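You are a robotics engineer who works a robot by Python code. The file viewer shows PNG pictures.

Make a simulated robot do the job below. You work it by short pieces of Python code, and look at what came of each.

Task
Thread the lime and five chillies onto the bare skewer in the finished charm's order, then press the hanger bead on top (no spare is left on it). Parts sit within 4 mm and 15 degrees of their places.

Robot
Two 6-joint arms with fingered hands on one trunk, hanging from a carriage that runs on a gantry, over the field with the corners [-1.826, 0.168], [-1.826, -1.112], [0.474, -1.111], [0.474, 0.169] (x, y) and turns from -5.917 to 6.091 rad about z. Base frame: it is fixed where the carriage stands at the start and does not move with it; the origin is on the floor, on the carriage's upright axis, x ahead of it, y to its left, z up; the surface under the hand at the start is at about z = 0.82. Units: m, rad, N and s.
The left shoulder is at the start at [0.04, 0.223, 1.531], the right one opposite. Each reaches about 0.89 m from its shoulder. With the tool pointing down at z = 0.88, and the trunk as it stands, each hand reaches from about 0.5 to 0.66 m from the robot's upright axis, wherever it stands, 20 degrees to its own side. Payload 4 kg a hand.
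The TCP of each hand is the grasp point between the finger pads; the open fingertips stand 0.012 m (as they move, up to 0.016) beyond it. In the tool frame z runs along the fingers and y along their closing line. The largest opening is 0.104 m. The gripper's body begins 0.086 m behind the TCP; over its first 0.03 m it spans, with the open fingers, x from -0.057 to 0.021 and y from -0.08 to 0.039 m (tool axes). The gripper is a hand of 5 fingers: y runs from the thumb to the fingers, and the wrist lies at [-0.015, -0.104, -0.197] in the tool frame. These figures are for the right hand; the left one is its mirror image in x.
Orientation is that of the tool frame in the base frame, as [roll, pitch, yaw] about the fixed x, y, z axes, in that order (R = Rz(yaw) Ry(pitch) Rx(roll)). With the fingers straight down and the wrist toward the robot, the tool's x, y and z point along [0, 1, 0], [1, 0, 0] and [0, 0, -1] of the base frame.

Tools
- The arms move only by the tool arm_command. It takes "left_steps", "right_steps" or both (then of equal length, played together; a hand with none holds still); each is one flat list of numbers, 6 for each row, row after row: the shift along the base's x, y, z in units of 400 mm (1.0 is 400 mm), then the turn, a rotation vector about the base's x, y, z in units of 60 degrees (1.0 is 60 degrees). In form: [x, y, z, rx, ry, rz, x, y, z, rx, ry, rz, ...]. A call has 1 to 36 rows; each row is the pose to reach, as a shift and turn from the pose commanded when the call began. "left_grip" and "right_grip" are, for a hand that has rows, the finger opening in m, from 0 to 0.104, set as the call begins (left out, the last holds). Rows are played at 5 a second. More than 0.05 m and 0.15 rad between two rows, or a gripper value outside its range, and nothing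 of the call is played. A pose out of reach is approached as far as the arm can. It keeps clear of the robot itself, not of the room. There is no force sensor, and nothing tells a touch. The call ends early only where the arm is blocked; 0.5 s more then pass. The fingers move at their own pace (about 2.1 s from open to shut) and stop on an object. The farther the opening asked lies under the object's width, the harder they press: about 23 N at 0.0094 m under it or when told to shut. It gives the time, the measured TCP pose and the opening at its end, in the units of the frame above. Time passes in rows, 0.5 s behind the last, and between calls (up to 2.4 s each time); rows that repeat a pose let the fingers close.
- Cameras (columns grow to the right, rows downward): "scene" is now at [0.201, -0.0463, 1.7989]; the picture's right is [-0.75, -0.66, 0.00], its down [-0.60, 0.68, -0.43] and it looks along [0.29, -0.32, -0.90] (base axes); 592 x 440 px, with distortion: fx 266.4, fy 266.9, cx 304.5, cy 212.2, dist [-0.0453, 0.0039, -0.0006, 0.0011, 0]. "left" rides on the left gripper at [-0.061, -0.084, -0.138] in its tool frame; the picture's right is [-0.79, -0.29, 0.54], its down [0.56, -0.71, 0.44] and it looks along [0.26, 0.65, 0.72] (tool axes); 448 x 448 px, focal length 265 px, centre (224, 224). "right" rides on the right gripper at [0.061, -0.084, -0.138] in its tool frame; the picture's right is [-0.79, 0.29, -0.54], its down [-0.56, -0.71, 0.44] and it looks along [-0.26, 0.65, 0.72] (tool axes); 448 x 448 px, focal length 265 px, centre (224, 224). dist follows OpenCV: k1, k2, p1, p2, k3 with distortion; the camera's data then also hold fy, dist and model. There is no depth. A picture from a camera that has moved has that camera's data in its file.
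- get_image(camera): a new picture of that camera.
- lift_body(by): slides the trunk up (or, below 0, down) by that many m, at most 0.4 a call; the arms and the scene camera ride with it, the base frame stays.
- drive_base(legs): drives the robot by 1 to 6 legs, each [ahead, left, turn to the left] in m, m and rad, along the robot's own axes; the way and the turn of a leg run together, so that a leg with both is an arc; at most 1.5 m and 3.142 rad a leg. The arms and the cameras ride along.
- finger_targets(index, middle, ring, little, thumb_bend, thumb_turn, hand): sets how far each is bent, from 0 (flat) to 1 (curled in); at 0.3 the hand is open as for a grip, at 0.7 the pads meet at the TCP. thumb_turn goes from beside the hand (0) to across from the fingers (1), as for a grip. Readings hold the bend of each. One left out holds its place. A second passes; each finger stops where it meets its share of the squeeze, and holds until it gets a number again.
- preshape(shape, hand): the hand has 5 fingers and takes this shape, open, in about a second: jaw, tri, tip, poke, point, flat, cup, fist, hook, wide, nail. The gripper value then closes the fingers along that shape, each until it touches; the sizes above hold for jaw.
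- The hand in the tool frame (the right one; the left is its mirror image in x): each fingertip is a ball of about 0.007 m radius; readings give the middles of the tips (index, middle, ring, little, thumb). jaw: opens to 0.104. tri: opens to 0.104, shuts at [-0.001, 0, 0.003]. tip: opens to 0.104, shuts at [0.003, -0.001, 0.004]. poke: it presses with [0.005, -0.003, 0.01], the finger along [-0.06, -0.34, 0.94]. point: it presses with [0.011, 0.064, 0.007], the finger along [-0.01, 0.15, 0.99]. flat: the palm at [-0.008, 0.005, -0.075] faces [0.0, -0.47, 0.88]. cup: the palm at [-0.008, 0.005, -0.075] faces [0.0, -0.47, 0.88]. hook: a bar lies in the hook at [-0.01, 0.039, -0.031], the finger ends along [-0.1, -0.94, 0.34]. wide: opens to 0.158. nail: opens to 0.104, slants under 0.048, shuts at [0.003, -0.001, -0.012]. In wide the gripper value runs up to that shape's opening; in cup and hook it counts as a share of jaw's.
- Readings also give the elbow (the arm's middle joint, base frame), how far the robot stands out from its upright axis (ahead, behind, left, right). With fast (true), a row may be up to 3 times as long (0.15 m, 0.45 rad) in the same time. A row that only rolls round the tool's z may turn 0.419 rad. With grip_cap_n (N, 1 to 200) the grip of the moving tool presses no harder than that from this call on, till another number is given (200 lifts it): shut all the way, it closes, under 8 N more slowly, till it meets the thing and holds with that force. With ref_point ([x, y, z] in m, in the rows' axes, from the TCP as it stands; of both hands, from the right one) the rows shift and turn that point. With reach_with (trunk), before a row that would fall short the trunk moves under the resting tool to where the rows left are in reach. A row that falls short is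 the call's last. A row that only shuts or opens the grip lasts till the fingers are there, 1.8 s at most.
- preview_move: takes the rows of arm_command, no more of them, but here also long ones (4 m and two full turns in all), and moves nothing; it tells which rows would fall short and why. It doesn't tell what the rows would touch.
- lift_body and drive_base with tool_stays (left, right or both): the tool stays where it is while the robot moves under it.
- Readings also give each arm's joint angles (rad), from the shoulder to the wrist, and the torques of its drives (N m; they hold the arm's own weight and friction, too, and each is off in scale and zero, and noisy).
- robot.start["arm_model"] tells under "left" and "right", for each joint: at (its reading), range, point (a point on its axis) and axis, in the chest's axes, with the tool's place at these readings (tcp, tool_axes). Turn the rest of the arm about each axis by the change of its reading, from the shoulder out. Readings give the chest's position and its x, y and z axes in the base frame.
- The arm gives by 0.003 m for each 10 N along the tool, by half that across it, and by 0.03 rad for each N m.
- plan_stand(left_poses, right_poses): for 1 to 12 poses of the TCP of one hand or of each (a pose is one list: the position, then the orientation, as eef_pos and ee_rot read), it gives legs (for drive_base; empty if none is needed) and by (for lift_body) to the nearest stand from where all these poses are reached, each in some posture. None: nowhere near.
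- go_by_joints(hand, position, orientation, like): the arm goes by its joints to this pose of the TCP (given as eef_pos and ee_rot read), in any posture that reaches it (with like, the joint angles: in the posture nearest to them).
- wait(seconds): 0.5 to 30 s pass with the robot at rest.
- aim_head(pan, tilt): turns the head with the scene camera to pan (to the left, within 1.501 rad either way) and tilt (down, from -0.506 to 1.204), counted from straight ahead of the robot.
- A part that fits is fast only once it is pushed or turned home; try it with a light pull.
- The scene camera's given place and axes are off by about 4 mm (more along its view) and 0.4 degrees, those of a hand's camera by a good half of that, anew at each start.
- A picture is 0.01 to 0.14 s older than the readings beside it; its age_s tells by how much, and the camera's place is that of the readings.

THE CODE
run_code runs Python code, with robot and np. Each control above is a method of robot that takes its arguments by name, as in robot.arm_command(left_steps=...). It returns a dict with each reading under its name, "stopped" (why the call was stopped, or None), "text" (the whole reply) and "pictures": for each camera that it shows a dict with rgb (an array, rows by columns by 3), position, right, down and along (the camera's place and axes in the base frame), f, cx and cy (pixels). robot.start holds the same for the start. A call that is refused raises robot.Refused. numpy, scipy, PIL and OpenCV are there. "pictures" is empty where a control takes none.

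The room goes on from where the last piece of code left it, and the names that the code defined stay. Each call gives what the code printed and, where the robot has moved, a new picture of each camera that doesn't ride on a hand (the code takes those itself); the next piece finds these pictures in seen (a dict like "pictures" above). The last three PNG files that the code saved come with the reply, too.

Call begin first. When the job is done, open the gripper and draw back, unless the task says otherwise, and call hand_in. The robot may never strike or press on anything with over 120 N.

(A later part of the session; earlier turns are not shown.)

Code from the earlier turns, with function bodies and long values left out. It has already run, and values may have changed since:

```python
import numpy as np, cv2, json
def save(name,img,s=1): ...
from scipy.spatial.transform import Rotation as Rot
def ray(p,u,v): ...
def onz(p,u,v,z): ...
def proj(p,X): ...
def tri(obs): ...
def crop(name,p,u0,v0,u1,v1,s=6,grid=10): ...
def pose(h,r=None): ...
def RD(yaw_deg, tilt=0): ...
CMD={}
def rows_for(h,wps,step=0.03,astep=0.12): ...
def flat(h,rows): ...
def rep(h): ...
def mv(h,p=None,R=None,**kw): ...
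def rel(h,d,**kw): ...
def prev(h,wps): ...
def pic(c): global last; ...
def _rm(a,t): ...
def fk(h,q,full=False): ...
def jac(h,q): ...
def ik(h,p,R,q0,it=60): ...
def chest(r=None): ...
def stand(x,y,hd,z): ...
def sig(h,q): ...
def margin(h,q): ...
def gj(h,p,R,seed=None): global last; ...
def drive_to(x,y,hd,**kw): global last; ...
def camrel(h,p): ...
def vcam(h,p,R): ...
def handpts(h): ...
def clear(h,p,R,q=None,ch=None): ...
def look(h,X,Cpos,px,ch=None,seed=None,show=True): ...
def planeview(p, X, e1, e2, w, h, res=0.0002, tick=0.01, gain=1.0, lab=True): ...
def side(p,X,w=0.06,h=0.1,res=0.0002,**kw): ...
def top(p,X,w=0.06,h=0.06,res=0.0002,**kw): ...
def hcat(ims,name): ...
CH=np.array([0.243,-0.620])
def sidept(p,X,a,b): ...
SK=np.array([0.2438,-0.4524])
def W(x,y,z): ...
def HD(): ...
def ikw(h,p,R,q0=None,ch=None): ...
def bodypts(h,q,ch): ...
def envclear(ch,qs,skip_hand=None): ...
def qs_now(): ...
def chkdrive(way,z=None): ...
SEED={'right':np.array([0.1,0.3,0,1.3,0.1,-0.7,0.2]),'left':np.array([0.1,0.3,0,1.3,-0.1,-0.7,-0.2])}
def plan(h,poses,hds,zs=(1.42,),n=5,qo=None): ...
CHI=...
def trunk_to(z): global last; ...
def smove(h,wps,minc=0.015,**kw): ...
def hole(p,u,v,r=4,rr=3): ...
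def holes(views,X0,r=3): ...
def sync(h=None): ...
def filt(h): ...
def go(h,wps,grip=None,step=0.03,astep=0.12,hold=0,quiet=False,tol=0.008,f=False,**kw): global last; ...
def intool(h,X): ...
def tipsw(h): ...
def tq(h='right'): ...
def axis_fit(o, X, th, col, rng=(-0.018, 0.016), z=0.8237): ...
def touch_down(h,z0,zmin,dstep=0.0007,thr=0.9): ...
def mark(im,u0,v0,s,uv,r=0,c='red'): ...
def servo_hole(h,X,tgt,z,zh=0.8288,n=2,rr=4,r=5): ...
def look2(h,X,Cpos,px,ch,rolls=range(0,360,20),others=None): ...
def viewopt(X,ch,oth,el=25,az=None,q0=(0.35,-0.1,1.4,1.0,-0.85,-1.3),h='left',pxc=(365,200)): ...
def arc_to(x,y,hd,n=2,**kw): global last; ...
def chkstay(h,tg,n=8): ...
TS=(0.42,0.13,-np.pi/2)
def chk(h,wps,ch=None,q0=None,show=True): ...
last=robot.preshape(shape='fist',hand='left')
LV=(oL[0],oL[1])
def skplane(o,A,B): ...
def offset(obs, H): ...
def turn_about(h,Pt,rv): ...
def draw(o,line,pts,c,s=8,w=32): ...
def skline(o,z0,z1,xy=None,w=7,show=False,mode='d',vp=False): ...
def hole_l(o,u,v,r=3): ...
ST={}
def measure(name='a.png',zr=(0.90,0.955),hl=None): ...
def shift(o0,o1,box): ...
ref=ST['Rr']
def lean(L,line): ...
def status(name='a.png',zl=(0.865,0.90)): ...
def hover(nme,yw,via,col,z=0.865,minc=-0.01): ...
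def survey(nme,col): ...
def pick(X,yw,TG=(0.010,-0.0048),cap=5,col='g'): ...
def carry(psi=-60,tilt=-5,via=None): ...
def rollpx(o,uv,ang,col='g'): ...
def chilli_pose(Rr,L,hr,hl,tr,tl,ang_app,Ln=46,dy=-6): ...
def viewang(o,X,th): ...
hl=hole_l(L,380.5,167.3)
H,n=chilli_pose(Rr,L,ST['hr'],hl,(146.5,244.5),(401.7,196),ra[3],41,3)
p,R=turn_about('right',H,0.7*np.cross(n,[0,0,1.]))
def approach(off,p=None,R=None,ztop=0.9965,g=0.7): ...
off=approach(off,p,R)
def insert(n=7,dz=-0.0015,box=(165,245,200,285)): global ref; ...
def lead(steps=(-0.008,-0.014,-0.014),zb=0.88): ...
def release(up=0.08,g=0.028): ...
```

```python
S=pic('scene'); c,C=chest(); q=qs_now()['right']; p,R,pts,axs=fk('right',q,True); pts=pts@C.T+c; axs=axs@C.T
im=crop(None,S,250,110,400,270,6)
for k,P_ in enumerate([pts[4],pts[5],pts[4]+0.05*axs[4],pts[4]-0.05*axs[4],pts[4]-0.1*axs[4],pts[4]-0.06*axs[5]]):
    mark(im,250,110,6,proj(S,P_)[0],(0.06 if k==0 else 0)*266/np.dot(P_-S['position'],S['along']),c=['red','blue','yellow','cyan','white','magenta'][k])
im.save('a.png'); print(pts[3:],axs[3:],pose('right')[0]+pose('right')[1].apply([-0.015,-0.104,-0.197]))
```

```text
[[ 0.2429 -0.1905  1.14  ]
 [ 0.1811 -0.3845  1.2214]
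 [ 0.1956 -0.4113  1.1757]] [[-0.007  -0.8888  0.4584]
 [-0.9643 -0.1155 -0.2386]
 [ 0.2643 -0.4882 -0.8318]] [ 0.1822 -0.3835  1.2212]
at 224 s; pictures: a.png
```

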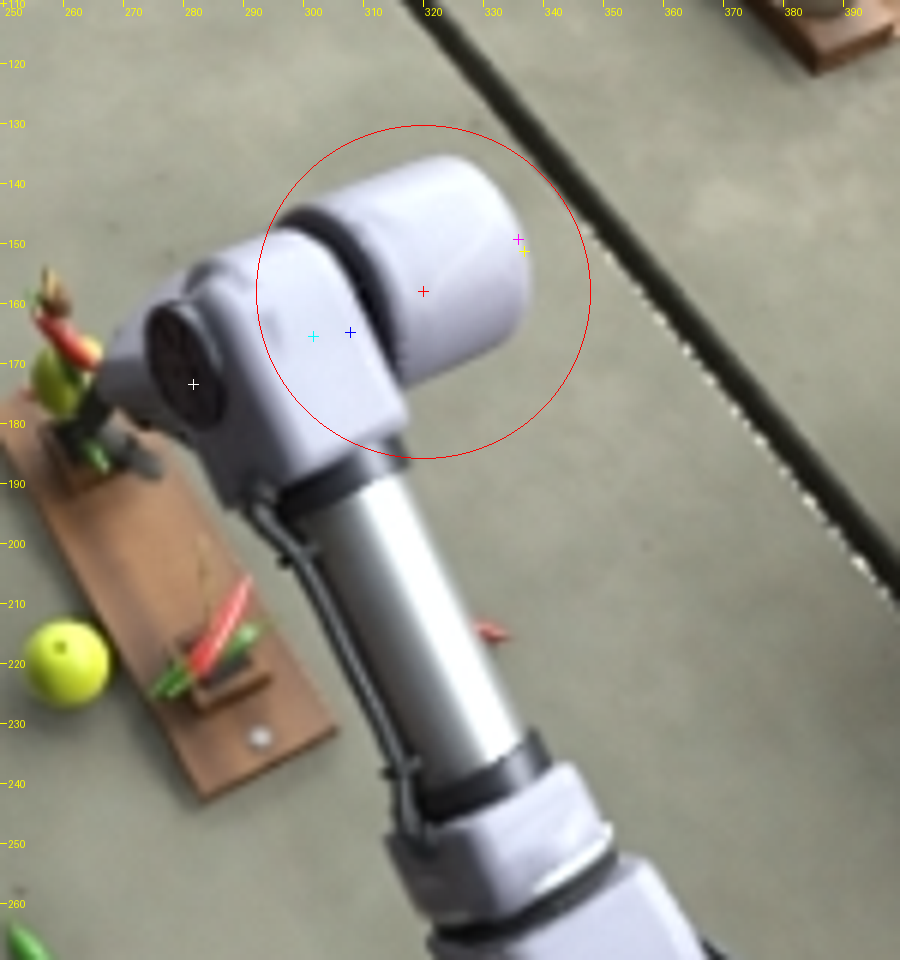

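```python
def bodypts(h,q,ch):
    c,C=ch; p,R,pts,axs=fk(h,q,True); a=handpts(h)
    w2=pts[3]+axs[3]*((pts[4]-pts[3])@axs[3]); w3=pts[4]+(w2-pts[4])/np.linalg.norm(w2-pts[4])*0.065
    Wp=np.vstack([a[:,:3]@R.T+p,pts[1],(pts[1]+pts[2])/2,pts[2],pts[3],(pts[3]+w2)/2,w3])
    return Wp@C.T+c,np.r_[a[:,3],.09,.06,.07,.05,.04,.055]
def clear(h,p,R,q=None,ch=None):
    a=handpts(h); W=R.apply(a[:,:3])+p; r=a[:,3]
    if q is not None:
        w,rr=bodypts(h,q,ch or chest()); W=np.vstack([W,w[-4:]]); r=np.r_[r,rr[-4:]]
    tb=(W[:,2]-r-0.82).min()
    def cyl(c,rad,top):
        dr=np.maximum(np.linalg.norm(W[:,:2]-c,axis=1)-rad,0); dz=np.maximum(W[:,2]-top,0)
        return (np.hypot(dr,dz)-r).min()
    return tb,min(cyl(CH,0.05,0.96),cyl(CH,0.012,1.01)),min(cyl(SK,0.003,0.987),cyl(SK,0.05,ST.get('stack',0.88)))
CHI['gD']=(0.407,-0.347,103)
HOME=(np.array([0.17,-0.33,1.06]),RD(-50))
smove('right',[([0.2,-0.39,1.05],None),HOME],minc=0)
LP=(LV[0]+[0.13,0.03,0.10],LV[1])
smove('left',[LP])
tgt=(0.40,0.135,np.radians(-48)); x,y,th=CHI['gD']
ch=stand(*tgt,1.41)
for z in (0.815,0.87,0.95):
    q,e,mg,sg=ikw('right',[x,y-0.01,z],RD(-1),SEED['right'],ch); print(z,e,mg,sg,np.round(clear('right',np.array([x,y-0.01,z]),RD(-1),q,ch),3))
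if chkdrive([tgt])>0.02: arc_to(*tgt,n=1)
```

```text
chk right ok err 0.0000 margin 0.15 sig 0.085 dq 0.11 clear table/charm/skewer/room [0.188 0.074 0.035 0.101] q [ 0.17  0.23  0.    2.15  0.63 -1.72 -0.39]
right pos [ 0.17   -0.33    1.0599] err mm [ 0.   0.  -0.1] rot err deg [-0.1  0.1  0.1] w 0.0284 q [0.166, 0.232, 0.0, 2.157, 0.625, -1.719, -0.396] stopped None
chk left ok err 0.0000 margin 0.09 sig 0.092 dq 0.09 clear table/charm/skewer/room [0.142 0.101 0.132 0.102] q [ 0.5   0.06  0.    1.56  0.96 -1.46 -0.21]
left pos [ 0.5211 -0.4583  1.0738] err mm [ 1.7  2.  -2.6] rot err deg [-0.1  0.1  0. ] w 0.0 q [0.492, 0.063, 0.0, 1.566, 0.965, -1.457, -0.211] stopped None
0.815 6.538840940359851e-07 0.5920624997727568 0.11251138617785161 [-0.019  0.153  0.041]
0.87 2.9556875809237574e-08 0.615761873485057 0.1082648216772527 [0.036 0.173 0.067]
0.95 2.779547563977595e-08 0.3876714379051869 0.08028984043640994 [0.116 0.212 0.104]
drive clear (poster,red,offers,back,table,charm,skewer) [0.194 0.101 0.21  0.315 0.17  0.114 0.06 ]
base [0.4018, 0.1322, -0.857] chest [0.4026, 0.1357, 1.4088] None []
at 229 s; pictures: scene
```

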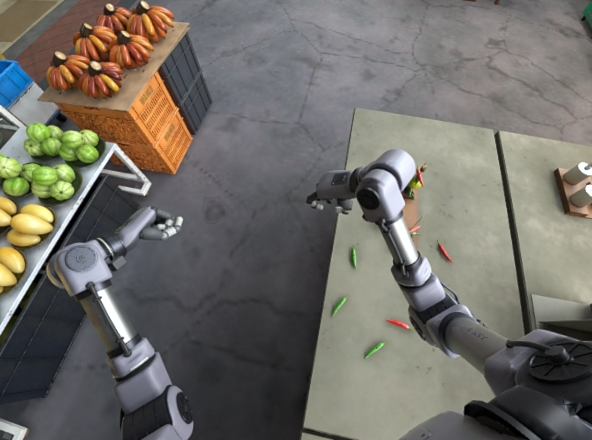

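```python
print(CMD['right'][0])
X=hover('gD',-1,[],'g',minc=0.02)
```

```text
[ 0.5197 -0.3775  1.058 ]
chk right ok err 0.0000 margin 0.34 sig 0.085 dq 0.06 clear table/charm/skewer/room [0.031 0.166 0.062 0.1  ] q [-0.2   0.46  0.    1.85  0.9  -1.15 -0.81]
right pos [ 0.4101 -0.3617  0.8657] err mm [-0.6  1.4  0.7] rot err deg [ 0.1 -0.1  0.1] w 0.0257 q [-0.208, 0.456, 0.0, 1.857, 0.899, -1.148, -0.808] stopped None
hole [ 0.4053 -0.3469  0.8288] axis (np.float64(99.89399790999367), np.float64(0.00020440429136081147), np.float64(0.0152))
at 231 s; pictures: scene, a.png
```

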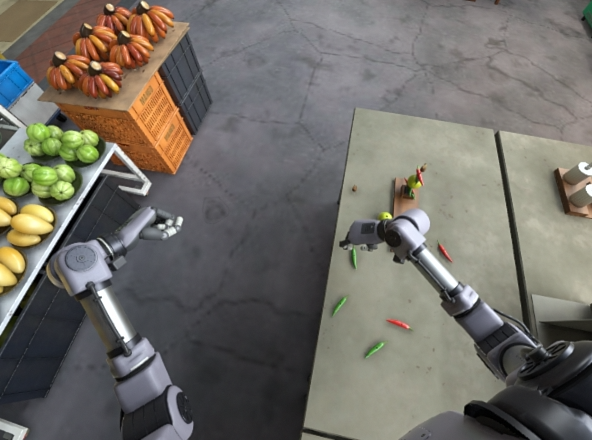

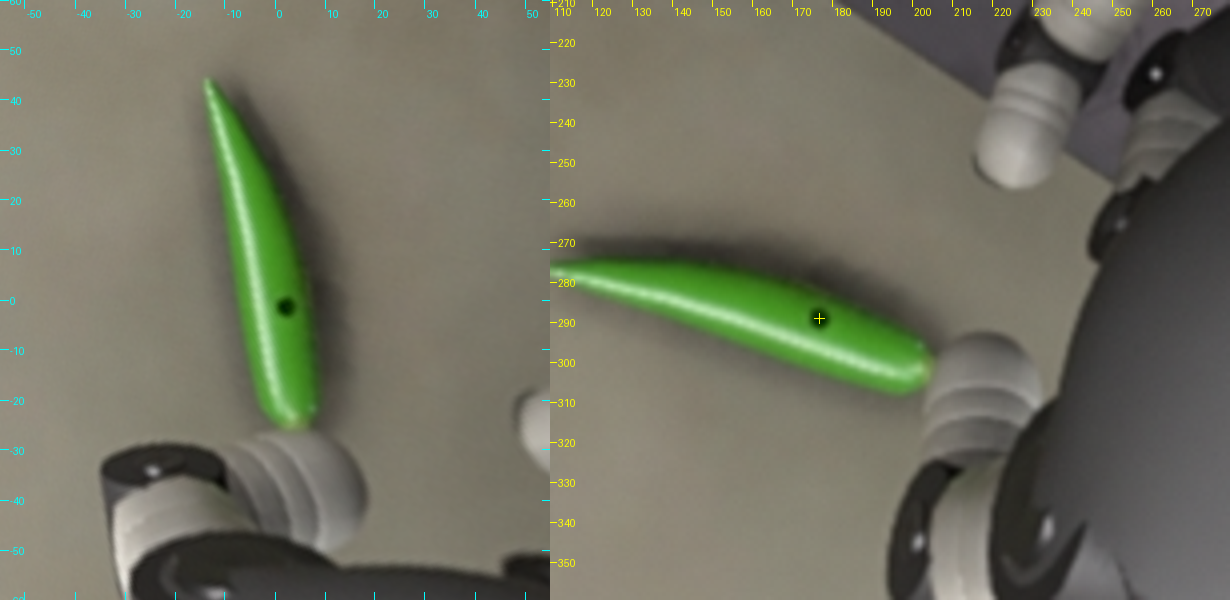

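```python
PK=pick(X,-4.5,col='g')
```

```text
chk right ok err 0.0000 margin 0.60 sig 0.114 dq 0.03 clear table/charm/skewer/room [0.011 0.167 0.058 0.1  ] q [-0.22  0.42  0.    1.82  0.85 -1.09 -0.79]
right pos [ 0.4099 -0.358   0.8462] err mm [ 0.6 -0.8  1.2] rot err deg [ 0.1 -0.  -0.1] w 0.0257 q [-0.222, 0.415, 0.0, 1.815, 0.85, -1.089, -0.794] stopped None
  hole px [193.7 281.8] world [ 0.4075 -0.3466  0.8288] corr mm [1.6 1. ]
  hole px [201.6 277.1] world [ 0.4053 -0.3462  0.8288] corr mm [-0.8  0.1]
   z cmd 0.8172 meas 0.8178 elbow 6.80 wrist 0.56
   z cmd 0.8164 meas 0.8148 elbow 6.84 wrist 0.62
   z cmd 0.8156 meas 0.8143 elbow 6.82 wrist 0.58
   z cmd 0.8148 meas 0.8152 elbow 6.54 wrist 0.54
   z cmd 0.8140 meas 0.8150 elbow 5.83 wrist 0.58
0.0096 [ 0.0067  0.0091 -0.0116  0.0001 -0.0145 -0.0143]
0.009 [ 0.0066  0.0083 -0.0134  0.0001 -0.0145 -0.0143]
[215.3 265.4] [-5.77 15.52  0.46 27.24]
[214.5 270.6] [-6.13 15.78  0.44 26.12]
[212.9 274.5] [-8.29 13.42  0.24 13.66]
at 241 s; pictures: scene, a.png
```

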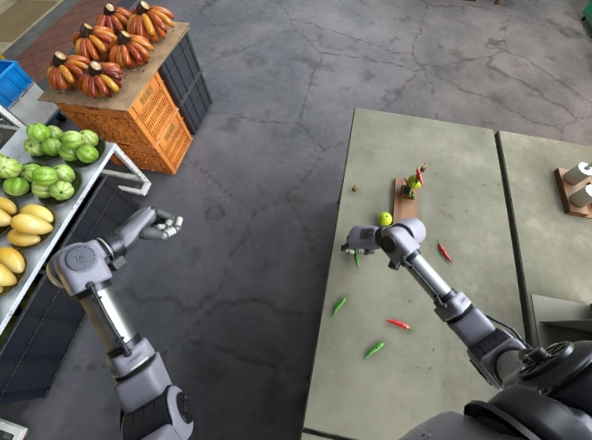

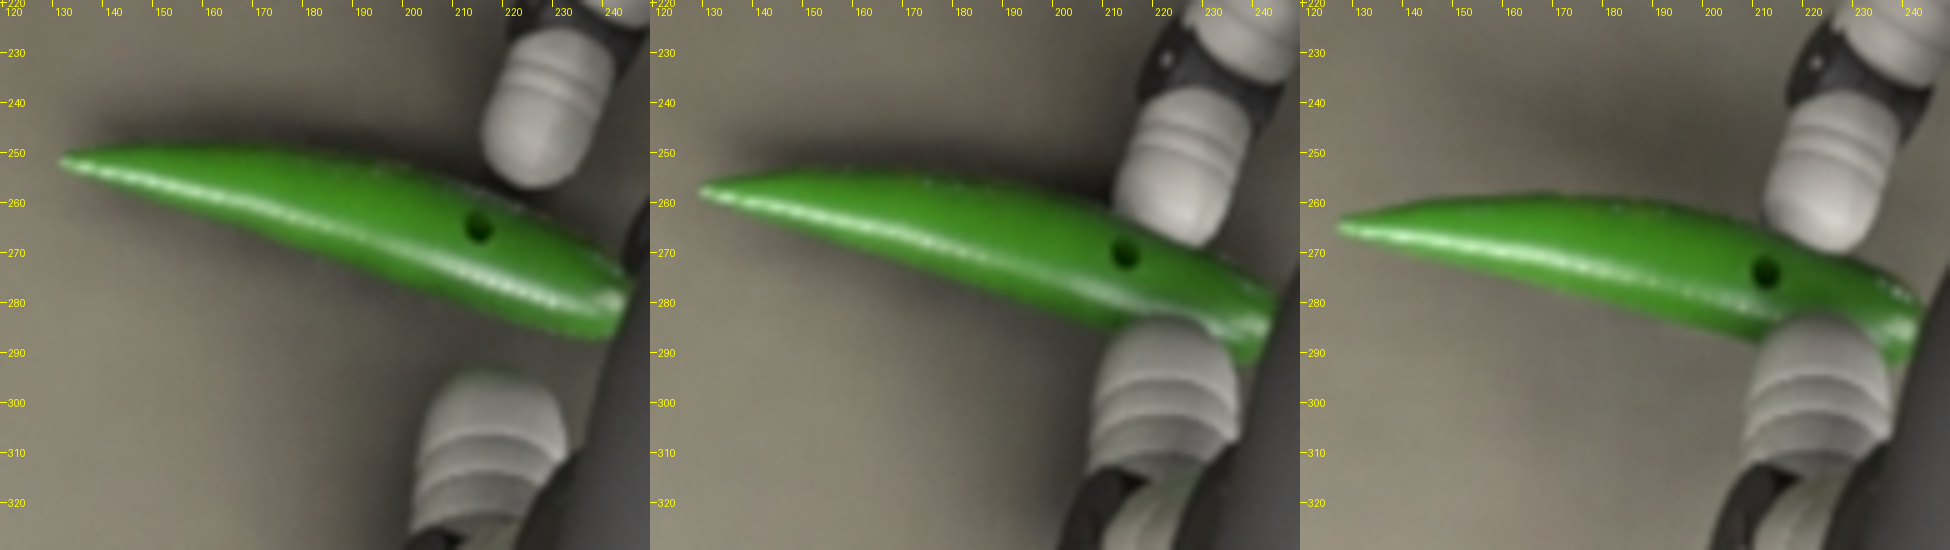

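```python
smove('right',[(CMD['right'][0]+[0,0,0.04],None),([0.40,-0.34,0.90],RD(-10))],step=0.02,astep=0.08)
if chkdrive([TS])>0.02:
    arc_to(*TS,n=1)
    print(hole(pic('right'),*ST['hr'],rr=4),last['right_width'],CMD['right'][0])
    smove('left',[(LV[0]+[0.08,0,0.04],LV[1]),LV])
```

```text
chk right ok err 0.0000 margin 0.46 sig 0.098 dq 0.10 clear table/charm/skewer/room [0.02  0.172 0.063 0.099] q [-0.34  0.5   0.    2.06  0.78 -1.09 -0.52]
right pos [ 0.4004 -0.3402  0.9008] err mm [ 0.4 -0.2  0.8] rot err deg [-0.1  0.1  0.2] w 0.009 q [-0.34, 0.499, 0.0, 2.058, 0.777, -1.091, -0.527] stopped None
drive clear (poster,red,offers,back,table,charm,skewer) [0.108 0.103 0.098 0.248 0.055 0.15  0.032]
base [0.4215, 0.1306, -1.585] chest [0.4191, 0.1336, 1.4103] None []
(210.22523205122513, 272.504830465872) 0.0082 [ 0.1037 -0.2214  0.9001]
chk left ok err 0.0000 margin 0.08 sig 0.084 dq 0.07 clear table/charm/skewer/room [0.131 0.085 0.121 0.102] q [ 0.6  -0.2   0.    1.06  0.78 -1.15 -0.47]
left pos [ 0.3877 -0.4904  0.9753] err mm [-1.7 -0.1 -1.1] rot err deg [-0.  -0.2  0.1] w 0.0 q [0.602, -0.208, 0.0, 1.056, 0.766, -1.138, -0.471] stopped None
at 246 s; pictures: scene
```

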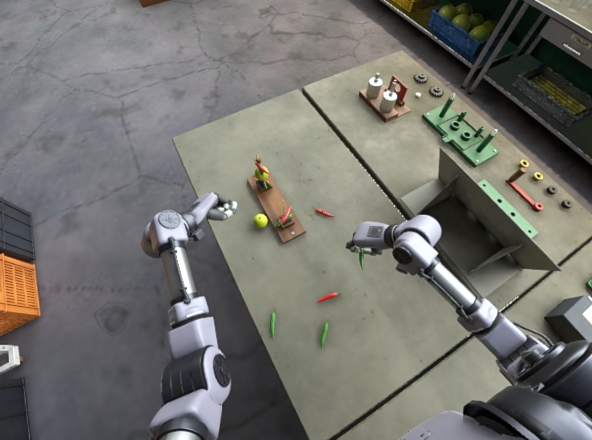

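```python
Rr,L=carry(-60,-4)
```

```text
chk right ok err 0.0000 margin 0.13 sig 0.100 dq 0.08 clear table/charm/skewer/room [0.073 0.044 0.002 0.102] q [ 0.47 -0.12  0.    1.51  0.16 -1.47 -0.48]
right pos [ 0.2394 -0.4617  0.9955] err mm [ 1.5 -1.4 -0.2] rot err deg [-0.1 -0.   0.3] w 0.0074 q [0.476, -0.12, 0.0, 1.501, 0.164, -1.47, -0.483] stopped None
(210.7218137254902, 271.9485294117647) [-5.55 13.87  0.43 25.39] 0.0074
at 250 s; pictures: scene, a.png
```

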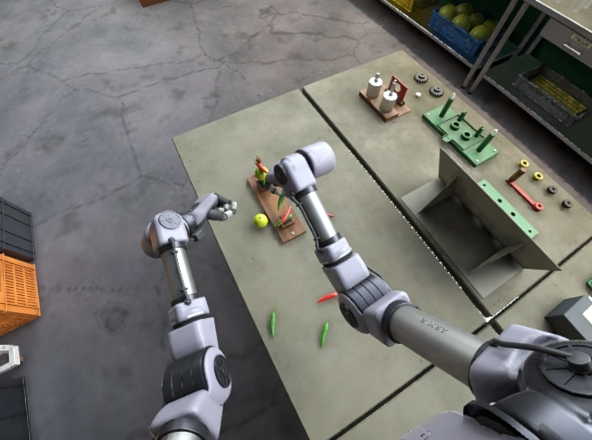

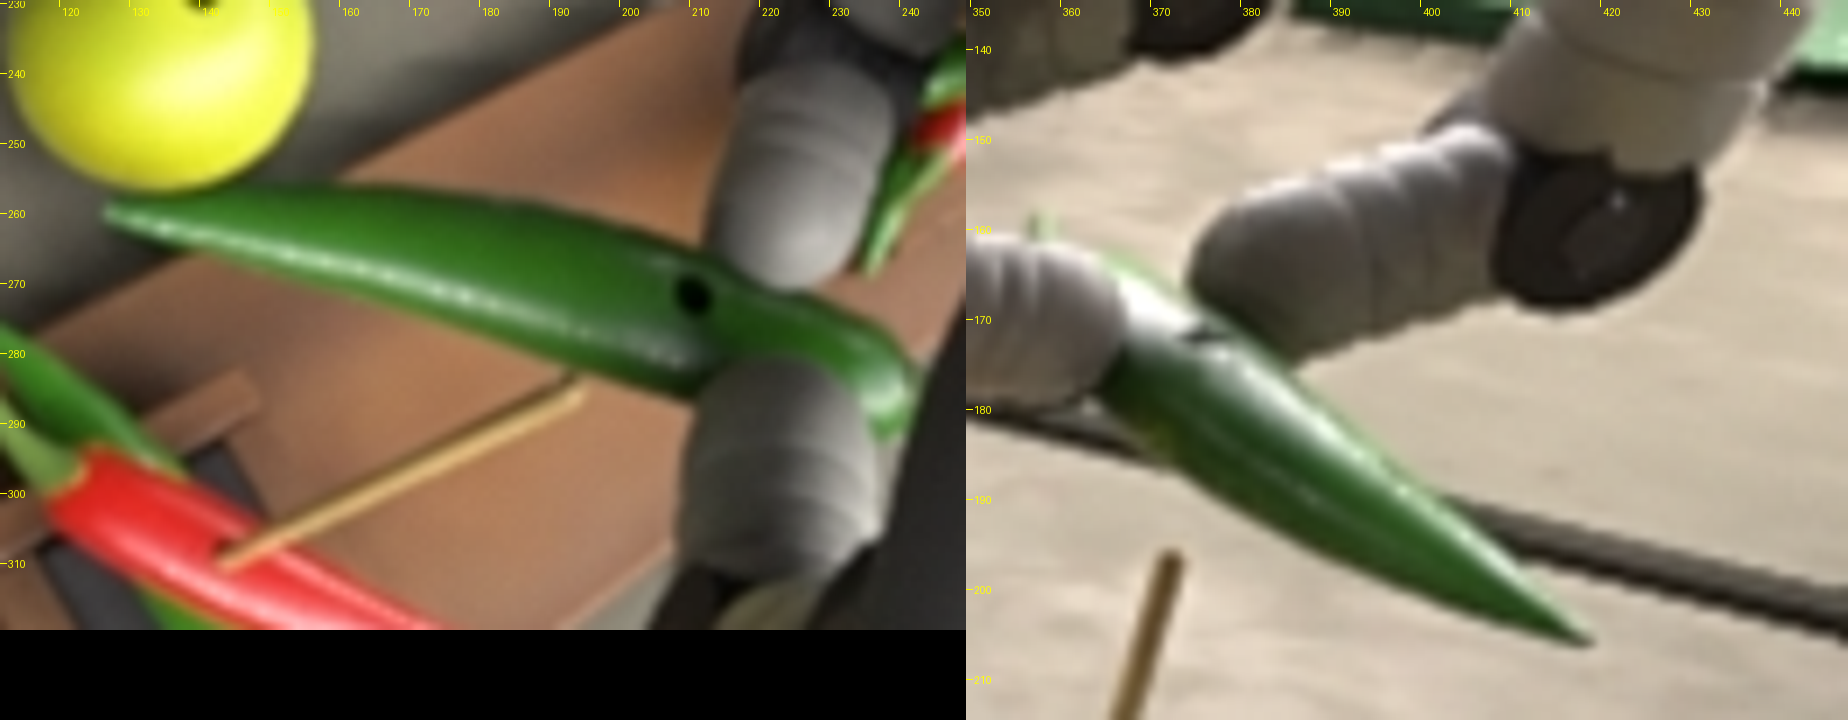

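```python
hl=hole_l(L,375.5,171.8); print(hl)
H,n=chilli_pose(Rr,L,ST['hr'],hl,(126,260),(419.5,206),25.4,46,-6)
p,R=turn_about('right',H,0.8*np.cross(n,[0,0,1.]))
ST['mk']=dict(zr=(0.91,0.96))
off=measure(None,hl=hl,**ST['mk'])
off=approach(off,p,R,ztop=0.998)
```

```text
(375.4323628985236, 171.97702785079701)
hole [ 0.2446 -0.4532  1.0058] [1.1, 1.1] tip [ 0.2733 -0.4155  1.0011] [0.8, 0.8] len 47.6 pitch 1.2 yaw 52.7 view 22.0 roll -3.4 axis [ 0.0285 -0.0558  0.998 ]
hr [210.7 271.9] hl [375.4 172. ] H [ 0.2446 -0.4532  1.0058] off mm [ 2.76 -2.69] tcp [ 0.2394 -0.4617  0.9955] w 0.0074 tq [7.77 0.75]
hr [210.8 272. ] hl [379.3 175.2] H [ 0.243  -0.4508  1.0035] off mm [0.43 0.05] tcp [ 0.2359 -0.4607  0.9928] w 0.0074 tq [7.14 0.66]
hr [210.8 272. ] hl [377.8 180.1] H [ 0.2427 -0.4504  0.9988] off mm [0.34 0.17] tcp [ 0.2354 -0.4588  0.9878] w 0.0074 tq [7.45 0.74]
at 252 s; pictures: scene, a.png
```

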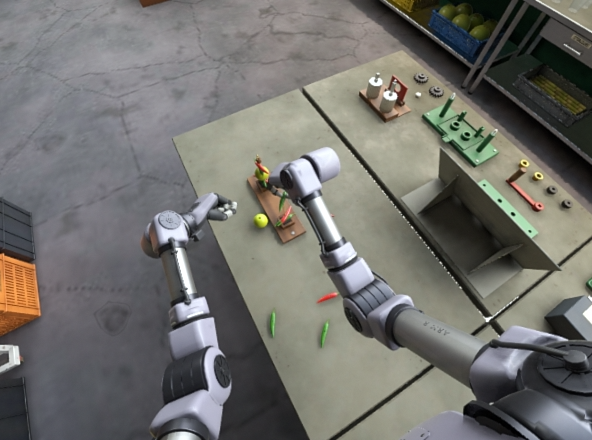

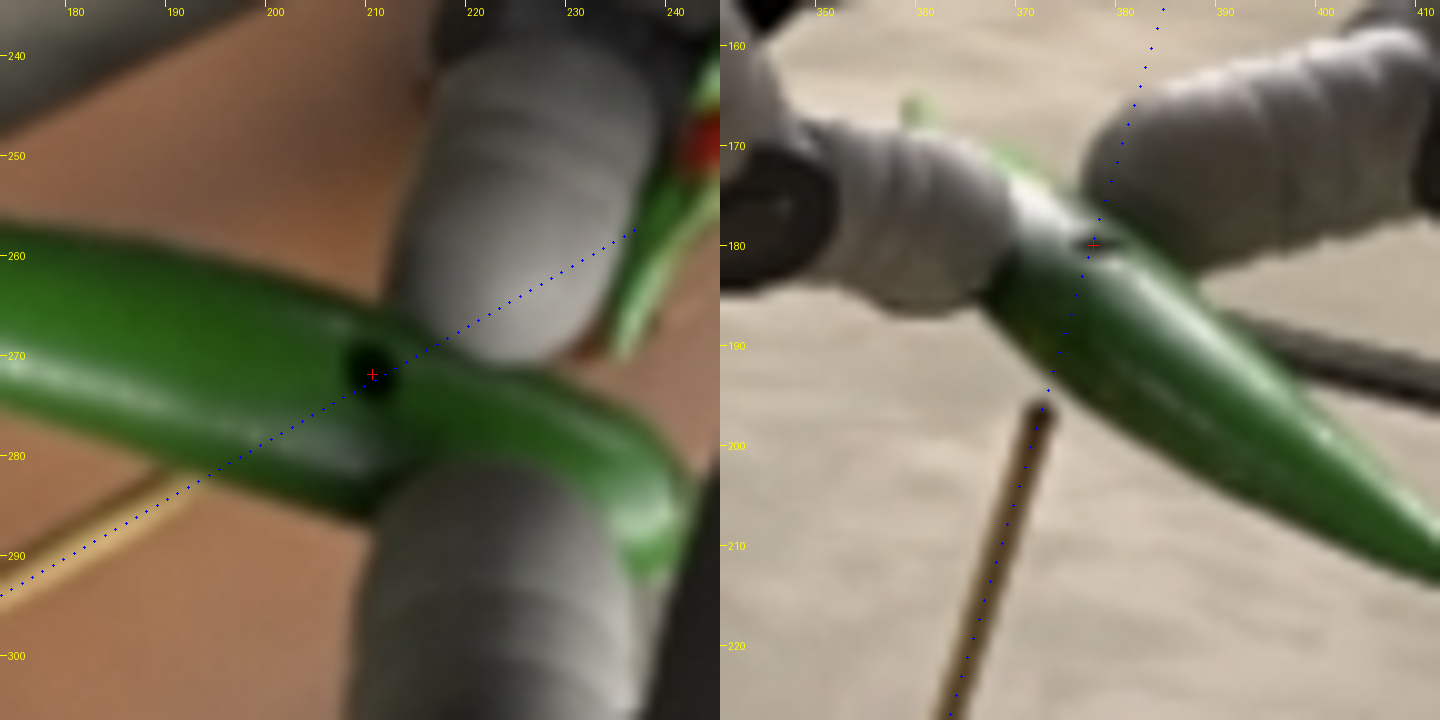

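```python
rel('right',[-0.0003,0,-0.002],quiet=True,hold=1); off=measure(**ST['mk'])
if np.linalg.norm(off)>0.0008:
    rel('right',[-0.6*off[0],-0.6*off[1],0],quiet=True,hold=1); off=measure(**ST['mk'])
if np.linalg.norm(off)<0.001: print(insert(n=8,box=(150,250,185,285)))
```

```text
hr [210.7 271.9] hl [376.4 181.8] H [ 0.241  -0.4516  0.9965] off mm [ 0.16 -0.5 ] tcp [ 0.2356 -0.4603  0.9866] w 0.0074 tq [7.43 0.78]
hr [210.8 272. ] hl [376.8 183.5] H [ 0.2413 -0.4508  0.9952] off mm [0.27 0.26] tcp [ 0.2364 -0.4592  0.9864] w 0.0074 tq [7.68 0.73]
   shift [0.06 0.03] lean -0.08
hr [210.8 271.9] hl [377.1 185.1] H [ 0.2418 -0.4498  0.9938] off mm [-0.09 -0.12] tcp [ 0.2349 -0.4598  0.984 ] w 0.0074 tq [7.24 0.77]
   shift [0.19 0.01] lean -0.35
hr [210.8 272. ] hl [376.5 186.6] H [ 0.2425 -0.4498  0.9927] off mm [ 0.38 -0.1 ] tcp [ 0.2345 -0.4588  0.9826] w 0.0074 tq [7.3  0.78]
   shift [0.06 0.01] lean -0.36
hr [210.8 271.9] hl [376.4 187.5] H [ 0.24   -0.4504  0.9911] off mm [0.29 0.02] tcp [ 0.2356 -0.4592  0.9817] w 0.0074 tq [7.37 0.8 ]
   shift [0.02 0.01] lean -0.29
hr [210.8 271.9] hl [375.9 189.6] H [ 0.2417 -0.4493  0.9892] off mm [0.43 0.06] tcp [ 0.2346 -0.4598  0.9807] w 0.0074 tq [7.5  0.78]
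   shift [0.11 0.05] lean -0.36
hr [210.8 271.9] hl [375.3 191.5] H [ 0.2409 -0.4502  0.9877] off mm [ 0.26 -0.16] tcp [ 0.2349 -0.4593  0.9768] w 0.0074 tq [7.4  0.75]
   shift [0.1  0.08] lean -0.37
hr [211.4 271.6] hl [375.1 192.7] H [ 0.2408 -0.4512  0.9875] off mm [ 0.09 -0.18] tcp [ 0.2352 -0.4595  0.9759] w 0.0074 tq [7.51 0.75]
   shift [0.17 0.09] lean -0.45
hr [211.6 272. ] hl [374.6 193.7] H [ 0.242  -0.4496  0.9858] off mm [-0.23 -0.47] tcp [ 0.2362 -0.4586  0.9761] w 0.0074 tq [7.66 0.74]
   shift [0.07 0.1 ] lean -0.49
True
at 257 s; pictures: scene, a.png
```

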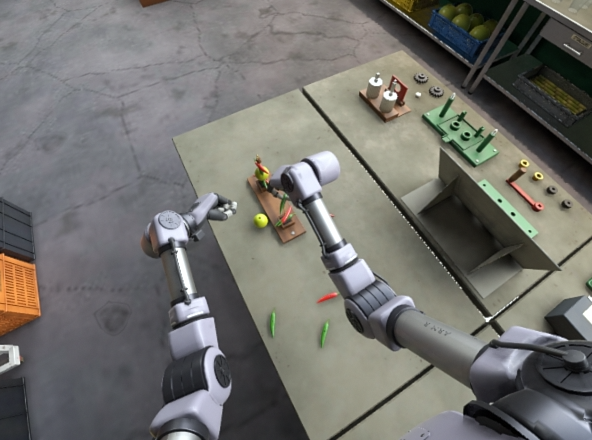

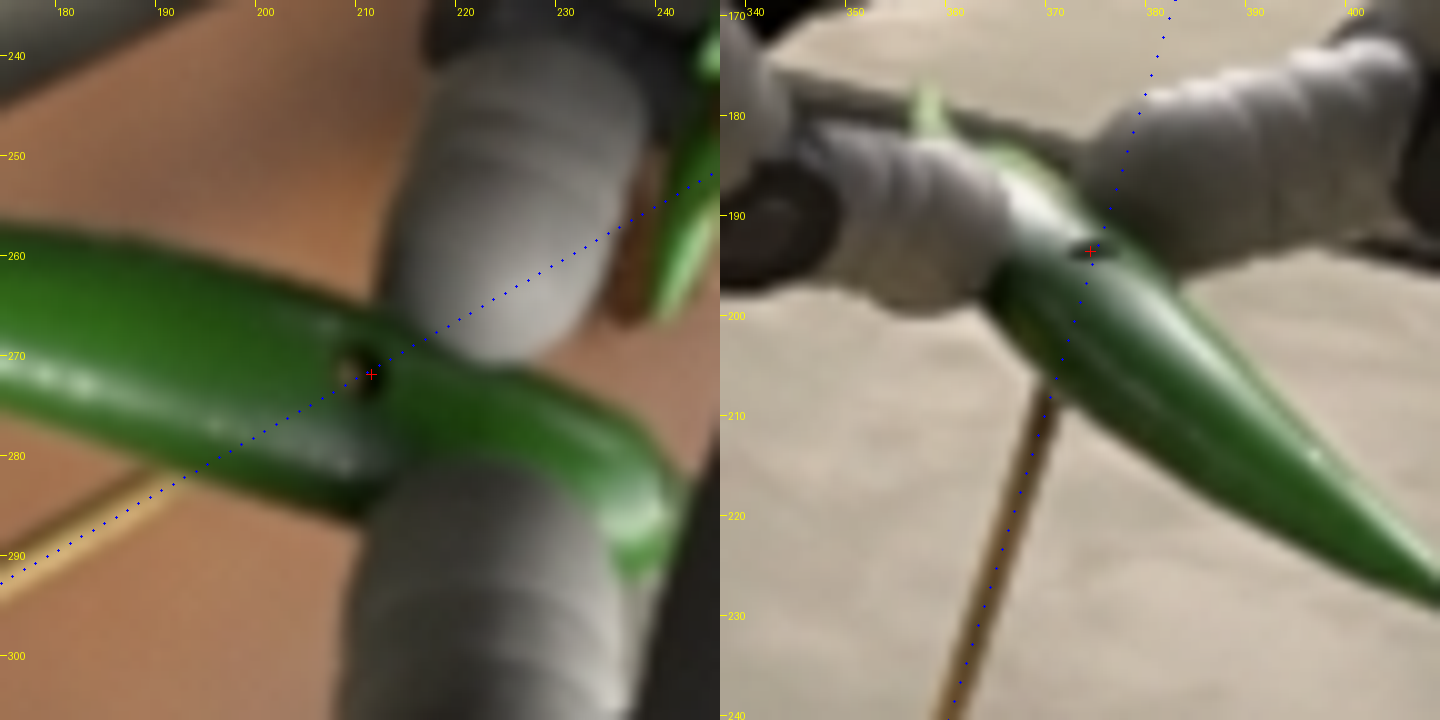

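```python
rel('right',[0,-0.0008,-0.002],quiet=True)
lead(zb=0.90); release(); ST['stack']=0.89
```

```text
tcp [ 0.2354 -0.4612  0.9644] w 0.0074 tq [7.84 0.75] tip shift [0.11 0.11] lean L [-0.07]
tcp [ 0.2354 -0.4596  0.9525] w 0.0074 tq [7.78 0.8 ] tip shift [0.32 0.24] lean L [-0.44]
tcp [ 0.2346 -0.4591  0.9365] w 0.0069 tq [7.55 0.8 ] tip shift [0.2  2.39] lean L [-0.61]
right pos [ 0.2347 -0.4619  1.0187] err mm [-0.1 -3.   1.7] rot err deg [-0.  -0.1  0.3] w 0.0284 q [0.466, -0.11, 0.0, 1.587, 0.195, -1.497, -0.475] stopped None
at 263 s; pictures: scene, b.png, a.png
```

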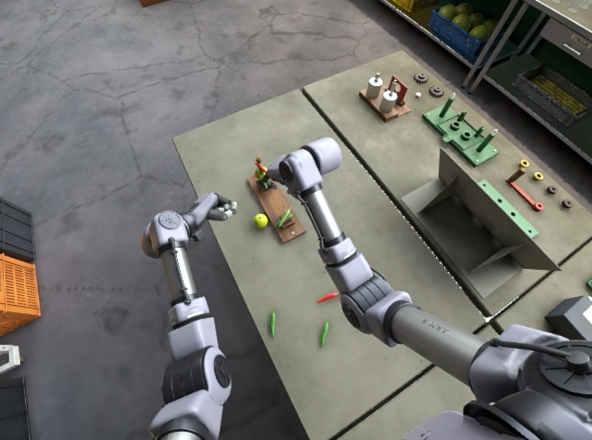

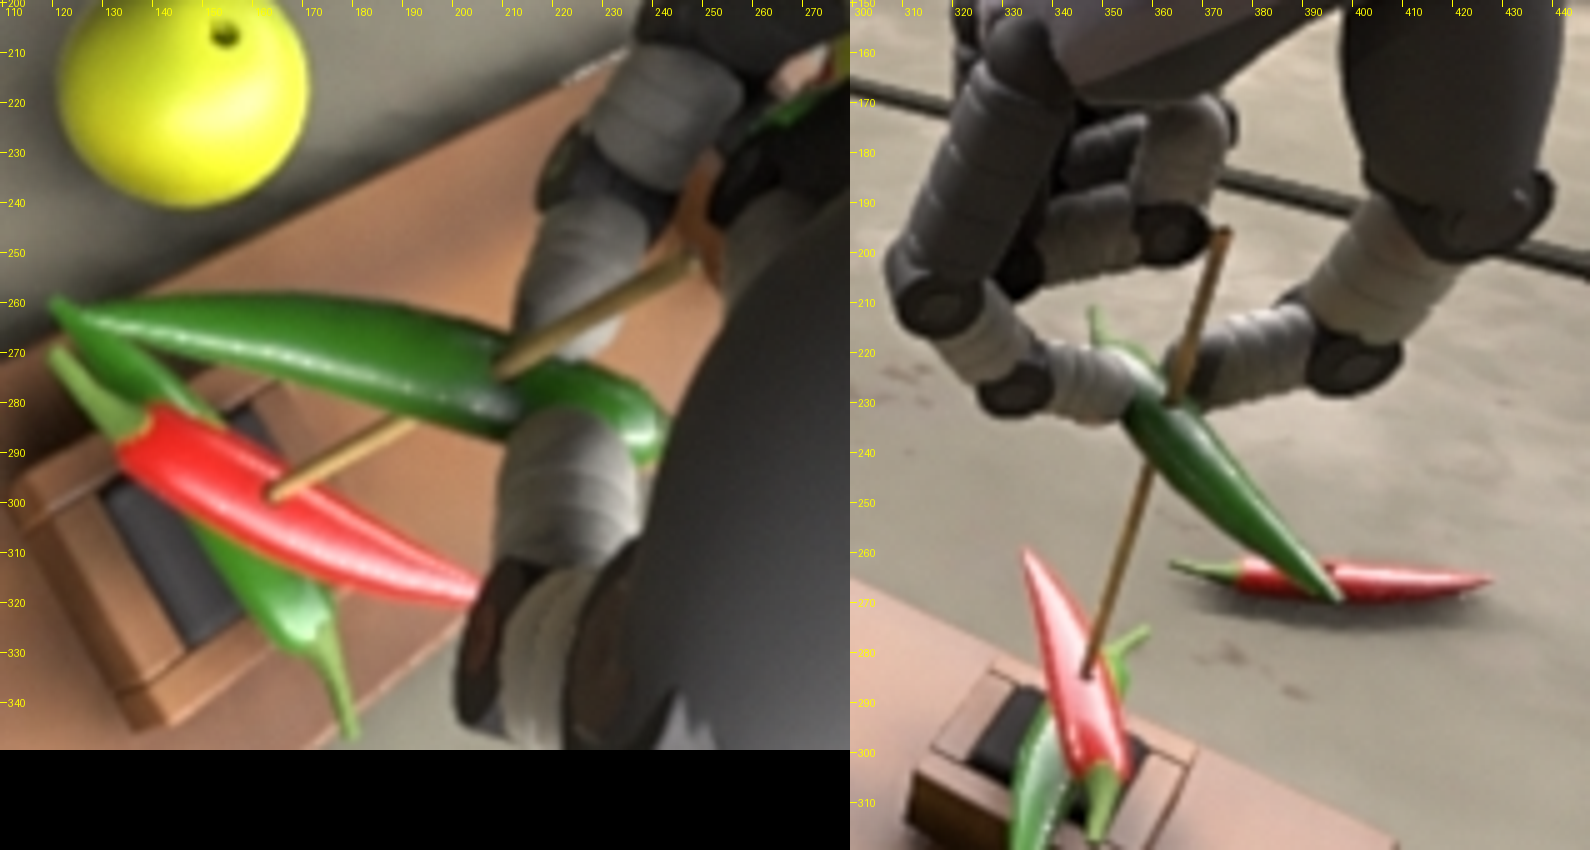

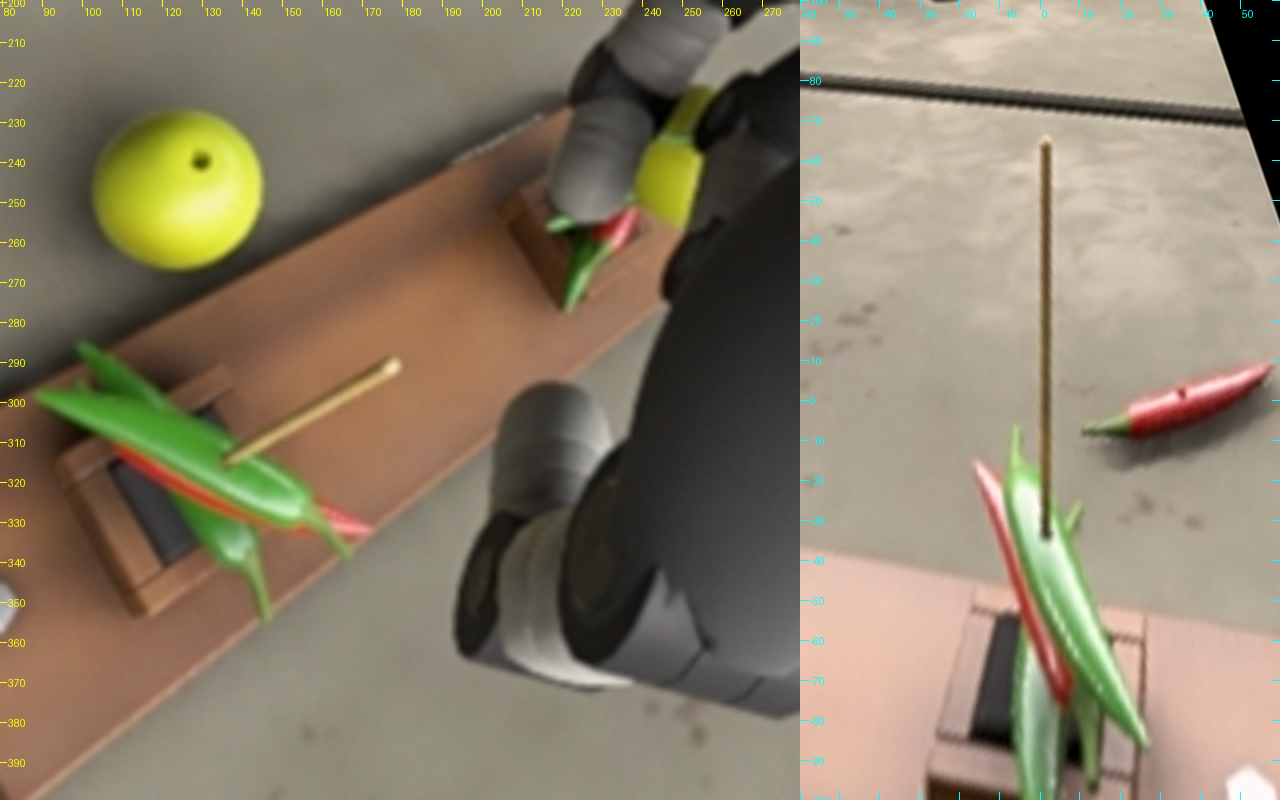

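```python
LIME=np.array([0.3195,-0.4935,0.844])
def RL(yaw,tilt,lean): return RD(yaw,tilt)*Rot.from_euler('y',-lean,degrees=True)   # lean>0: the hand's body leans to tool +x
print(RL(-90,0,10).apply([0,0,-1]))
Rr=pic('right'); L=pic('left')
ends=[onz(Rr,98,285,0.858),onz(Rr,88,298,0.880),onz(Rr,167,338,0.880),onz(Rr,173,332,0.869),onz(Rr,146,354,0.858)]; print(np.array(ends))
OBS=np.vstack([np.linspace([*SK,0.85],[*SK,0.987],30)]+[np.linspace([*SK,e[2]],e,8) for e in ends]+[np.linspace([*CH,0.85],[*CH,1.01],20)])
def boxclear(p,R):
    T=R.inv().apply(OBS-p); out=[]
    for lo,hi in [((-0.058,-0.08,-0.135),(0.024,0.045,-0.06)),((-0.058,-0.02,-0.07),(0.024,0.065,-0.035)),((-0.02,-0.062,-0.07),(0.024,0.062,0.012))]:
        out.append(np.linalg.norm(np.maximum(np.maximum(np.array(lo)-T,T-np.array(hi)),0),axis=1).min())
    for c_,r in [((-0.015,-0.06,-0.145),.045),((-0.015,-0.104,-0.197),.06),((0.061,-0.084,-0.138),.022)]:
        out.append((np.linalg.norm(T-c_,axis=1)-r).min())
    return np.array(out)
for yaw in (-105,-95,-85):
    for tilt,ln in ((0,0),(0,10),(-10,10),(0,18)):
        print(yaw,tilt,ln,np.round(boxclear(LIME,RL(yaw,tilt,ln))*1000))
R=RL(-95,0,10)
o=plan('right',[(LIME,R),(LIME+[0,0,0.15],R)],[-80,-72,-64,-56],zs=(1.41,1.46),n=6,qo=qs_now()['left'])
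```

```text
[0.1736 0.     0.9848]
[[ 0.2892 -0.4406  0.858 ]
 [ 0.2795 -0.4219  0.88  ]
 [ 0.2053 -0.4666  0.88  ]
 [ 0.2047 -0.4796  0.869 ]
 [ 0.2024 -0.4481  0.858 ]]
-105 0 0 [ 24.  21.  23.  35.  61. 136.]
-105 0 10 [ 35.  28.  25.  57.  83. 147.]
-105 -10 10 [ 37.  34.  23.  51.  73. 151.]
-105 0 18 [ 44.  36.  25.  76. 103. 155.]
-95 0 0 [ 21.  25.  15.  24.  49. 127.]
-95 0 10 [ 32.  31.  17.  48.  72. 137.]
-95 -10 10 [ 32.  36.  15.  45.  65. 143.]
-95 0 18 [ 40.  38.  17.  68.  92. 144.]
-85 0 0 [ 14.  31.   6.  13.  37. 116.]
-85 0 10 [ 25.  35.   8.  38.  60. 126.]
-85 -10 10 [ 25.  41.   6.  39.  56. 134.]
-85 0 18 [ 35.  39.   9.  58.  80. 133.]
0.97 [ 0.451  0.149 -1.117  1.41 ] hd -64 [0.324 0.113 0.089]
0.94 [ 0.451  0.149 -1.117  1.46 ] hd -64 [0.322 0.09  0.094]
0.94 [ 0.45   0.029 -0.977  1.41 ] hd -56 [0.314 0.091 0.093]
0.93 [ 0.36   0.161 -0.977  1.41 ] hd -56 [0.309 0.113 0.075]
0.92 [ 0.36   0.161 -0.977  1.46 ] hd -56 [0.31  0.089 0.091]
0.89 [ 0.45   0.029 -0.977  1.46 ] hd -56 [0.297 0.111 0.091]
at 263 s; pictures: none, as the robot has not moved
```

```python
smove('right',[([0.2,-0.42,1.07],None),([0.13,-0.43,1.08],RD(-105))],minc=0)
smove('left',[LP])
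tgt=(0.45,0.12,np.radians(-61))
if chkdrive([tgt])>0.02: arc_to(*tgt,n=1)
last=robot.preshape(shape='tri',hand='right')
Rl=RL(-98,0,10)
print(CMD['right'][0])
smove('right',[(LIME+[0.02,0,0.21],Rl),(LIME+[0.012,0,0.10],Rl)],grip=0.07,f=True)
o=pic('right'); save('a.png',o['rgb'],2); print(np.round(boxclear(*pose('right'))*1000))
```

```text
chk right ok err 0.0000 margin 0.16 sig 0.120 dq 0.07 clear table/charm/skewer/room [0.195 0.078 0.048 0.102] q [ 0.41 -0.04  0.    1.82 -0.19 -1.59  0.19]
right pos [ 0.1311 -0.4329  1.0817] err mm [ 1.1 -2.9  1.7] rot err deg [ 0.  -0.3 -0.3] w 0.0284 q [0.412, -0.042, 0.0, 1.813, -0.19, -1.593, 0.195] stopped None
chk left ok err 0.0000 margin 0.10 sig 0.092 dq 0.08 clear table/charm/skewer/room [0.142 0.101 0.132 0.102] q [ 0.5   0.06  0.    1.56  0.96 -1.46 -0.21]
left pos [ 0.5158 -0.4602  1.0758] err mm [-3.6  0.1 -0.6] rot err deg [-0.1 -0.1  0.2] w 0.0 q [0.501, 0.049, 0.0, 1.564, 0.942, -1.457, -0.206] stopped None
drive clear (poster,red,offers,back,table,charm,skewer) [0.232 0.105 0.212 0.332 0.17  0.057 0.08 ]
base [0.4504, 0.1239, -1.098] chest [0.4481, 0.1229, 1.4095] None []
[ 0.4566 -0.5117  1.0808]
chk right ok err 0.0000 margin 0.22 sig 0.125 dq 0.05 clear table/charm/skewer/room [0.109 0.027 0.06  0.114] q [ 0.14  0.09  0.    1.65 -0.4  -1.34  0.57]
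right pos [ 0.3288 -0.4942  0.9436] err mm [-2.7 -0.7 -0.4] rot err deg [0.1 0.  0.2] w 0.0693 q [0.136, 0.099, 0.0, 1.649, -0.394, -1.339, 0.567] stopped None
[ 50.  40.  67. 101. 142. 178.]
at 273 s; pictures: scene, a.png
```

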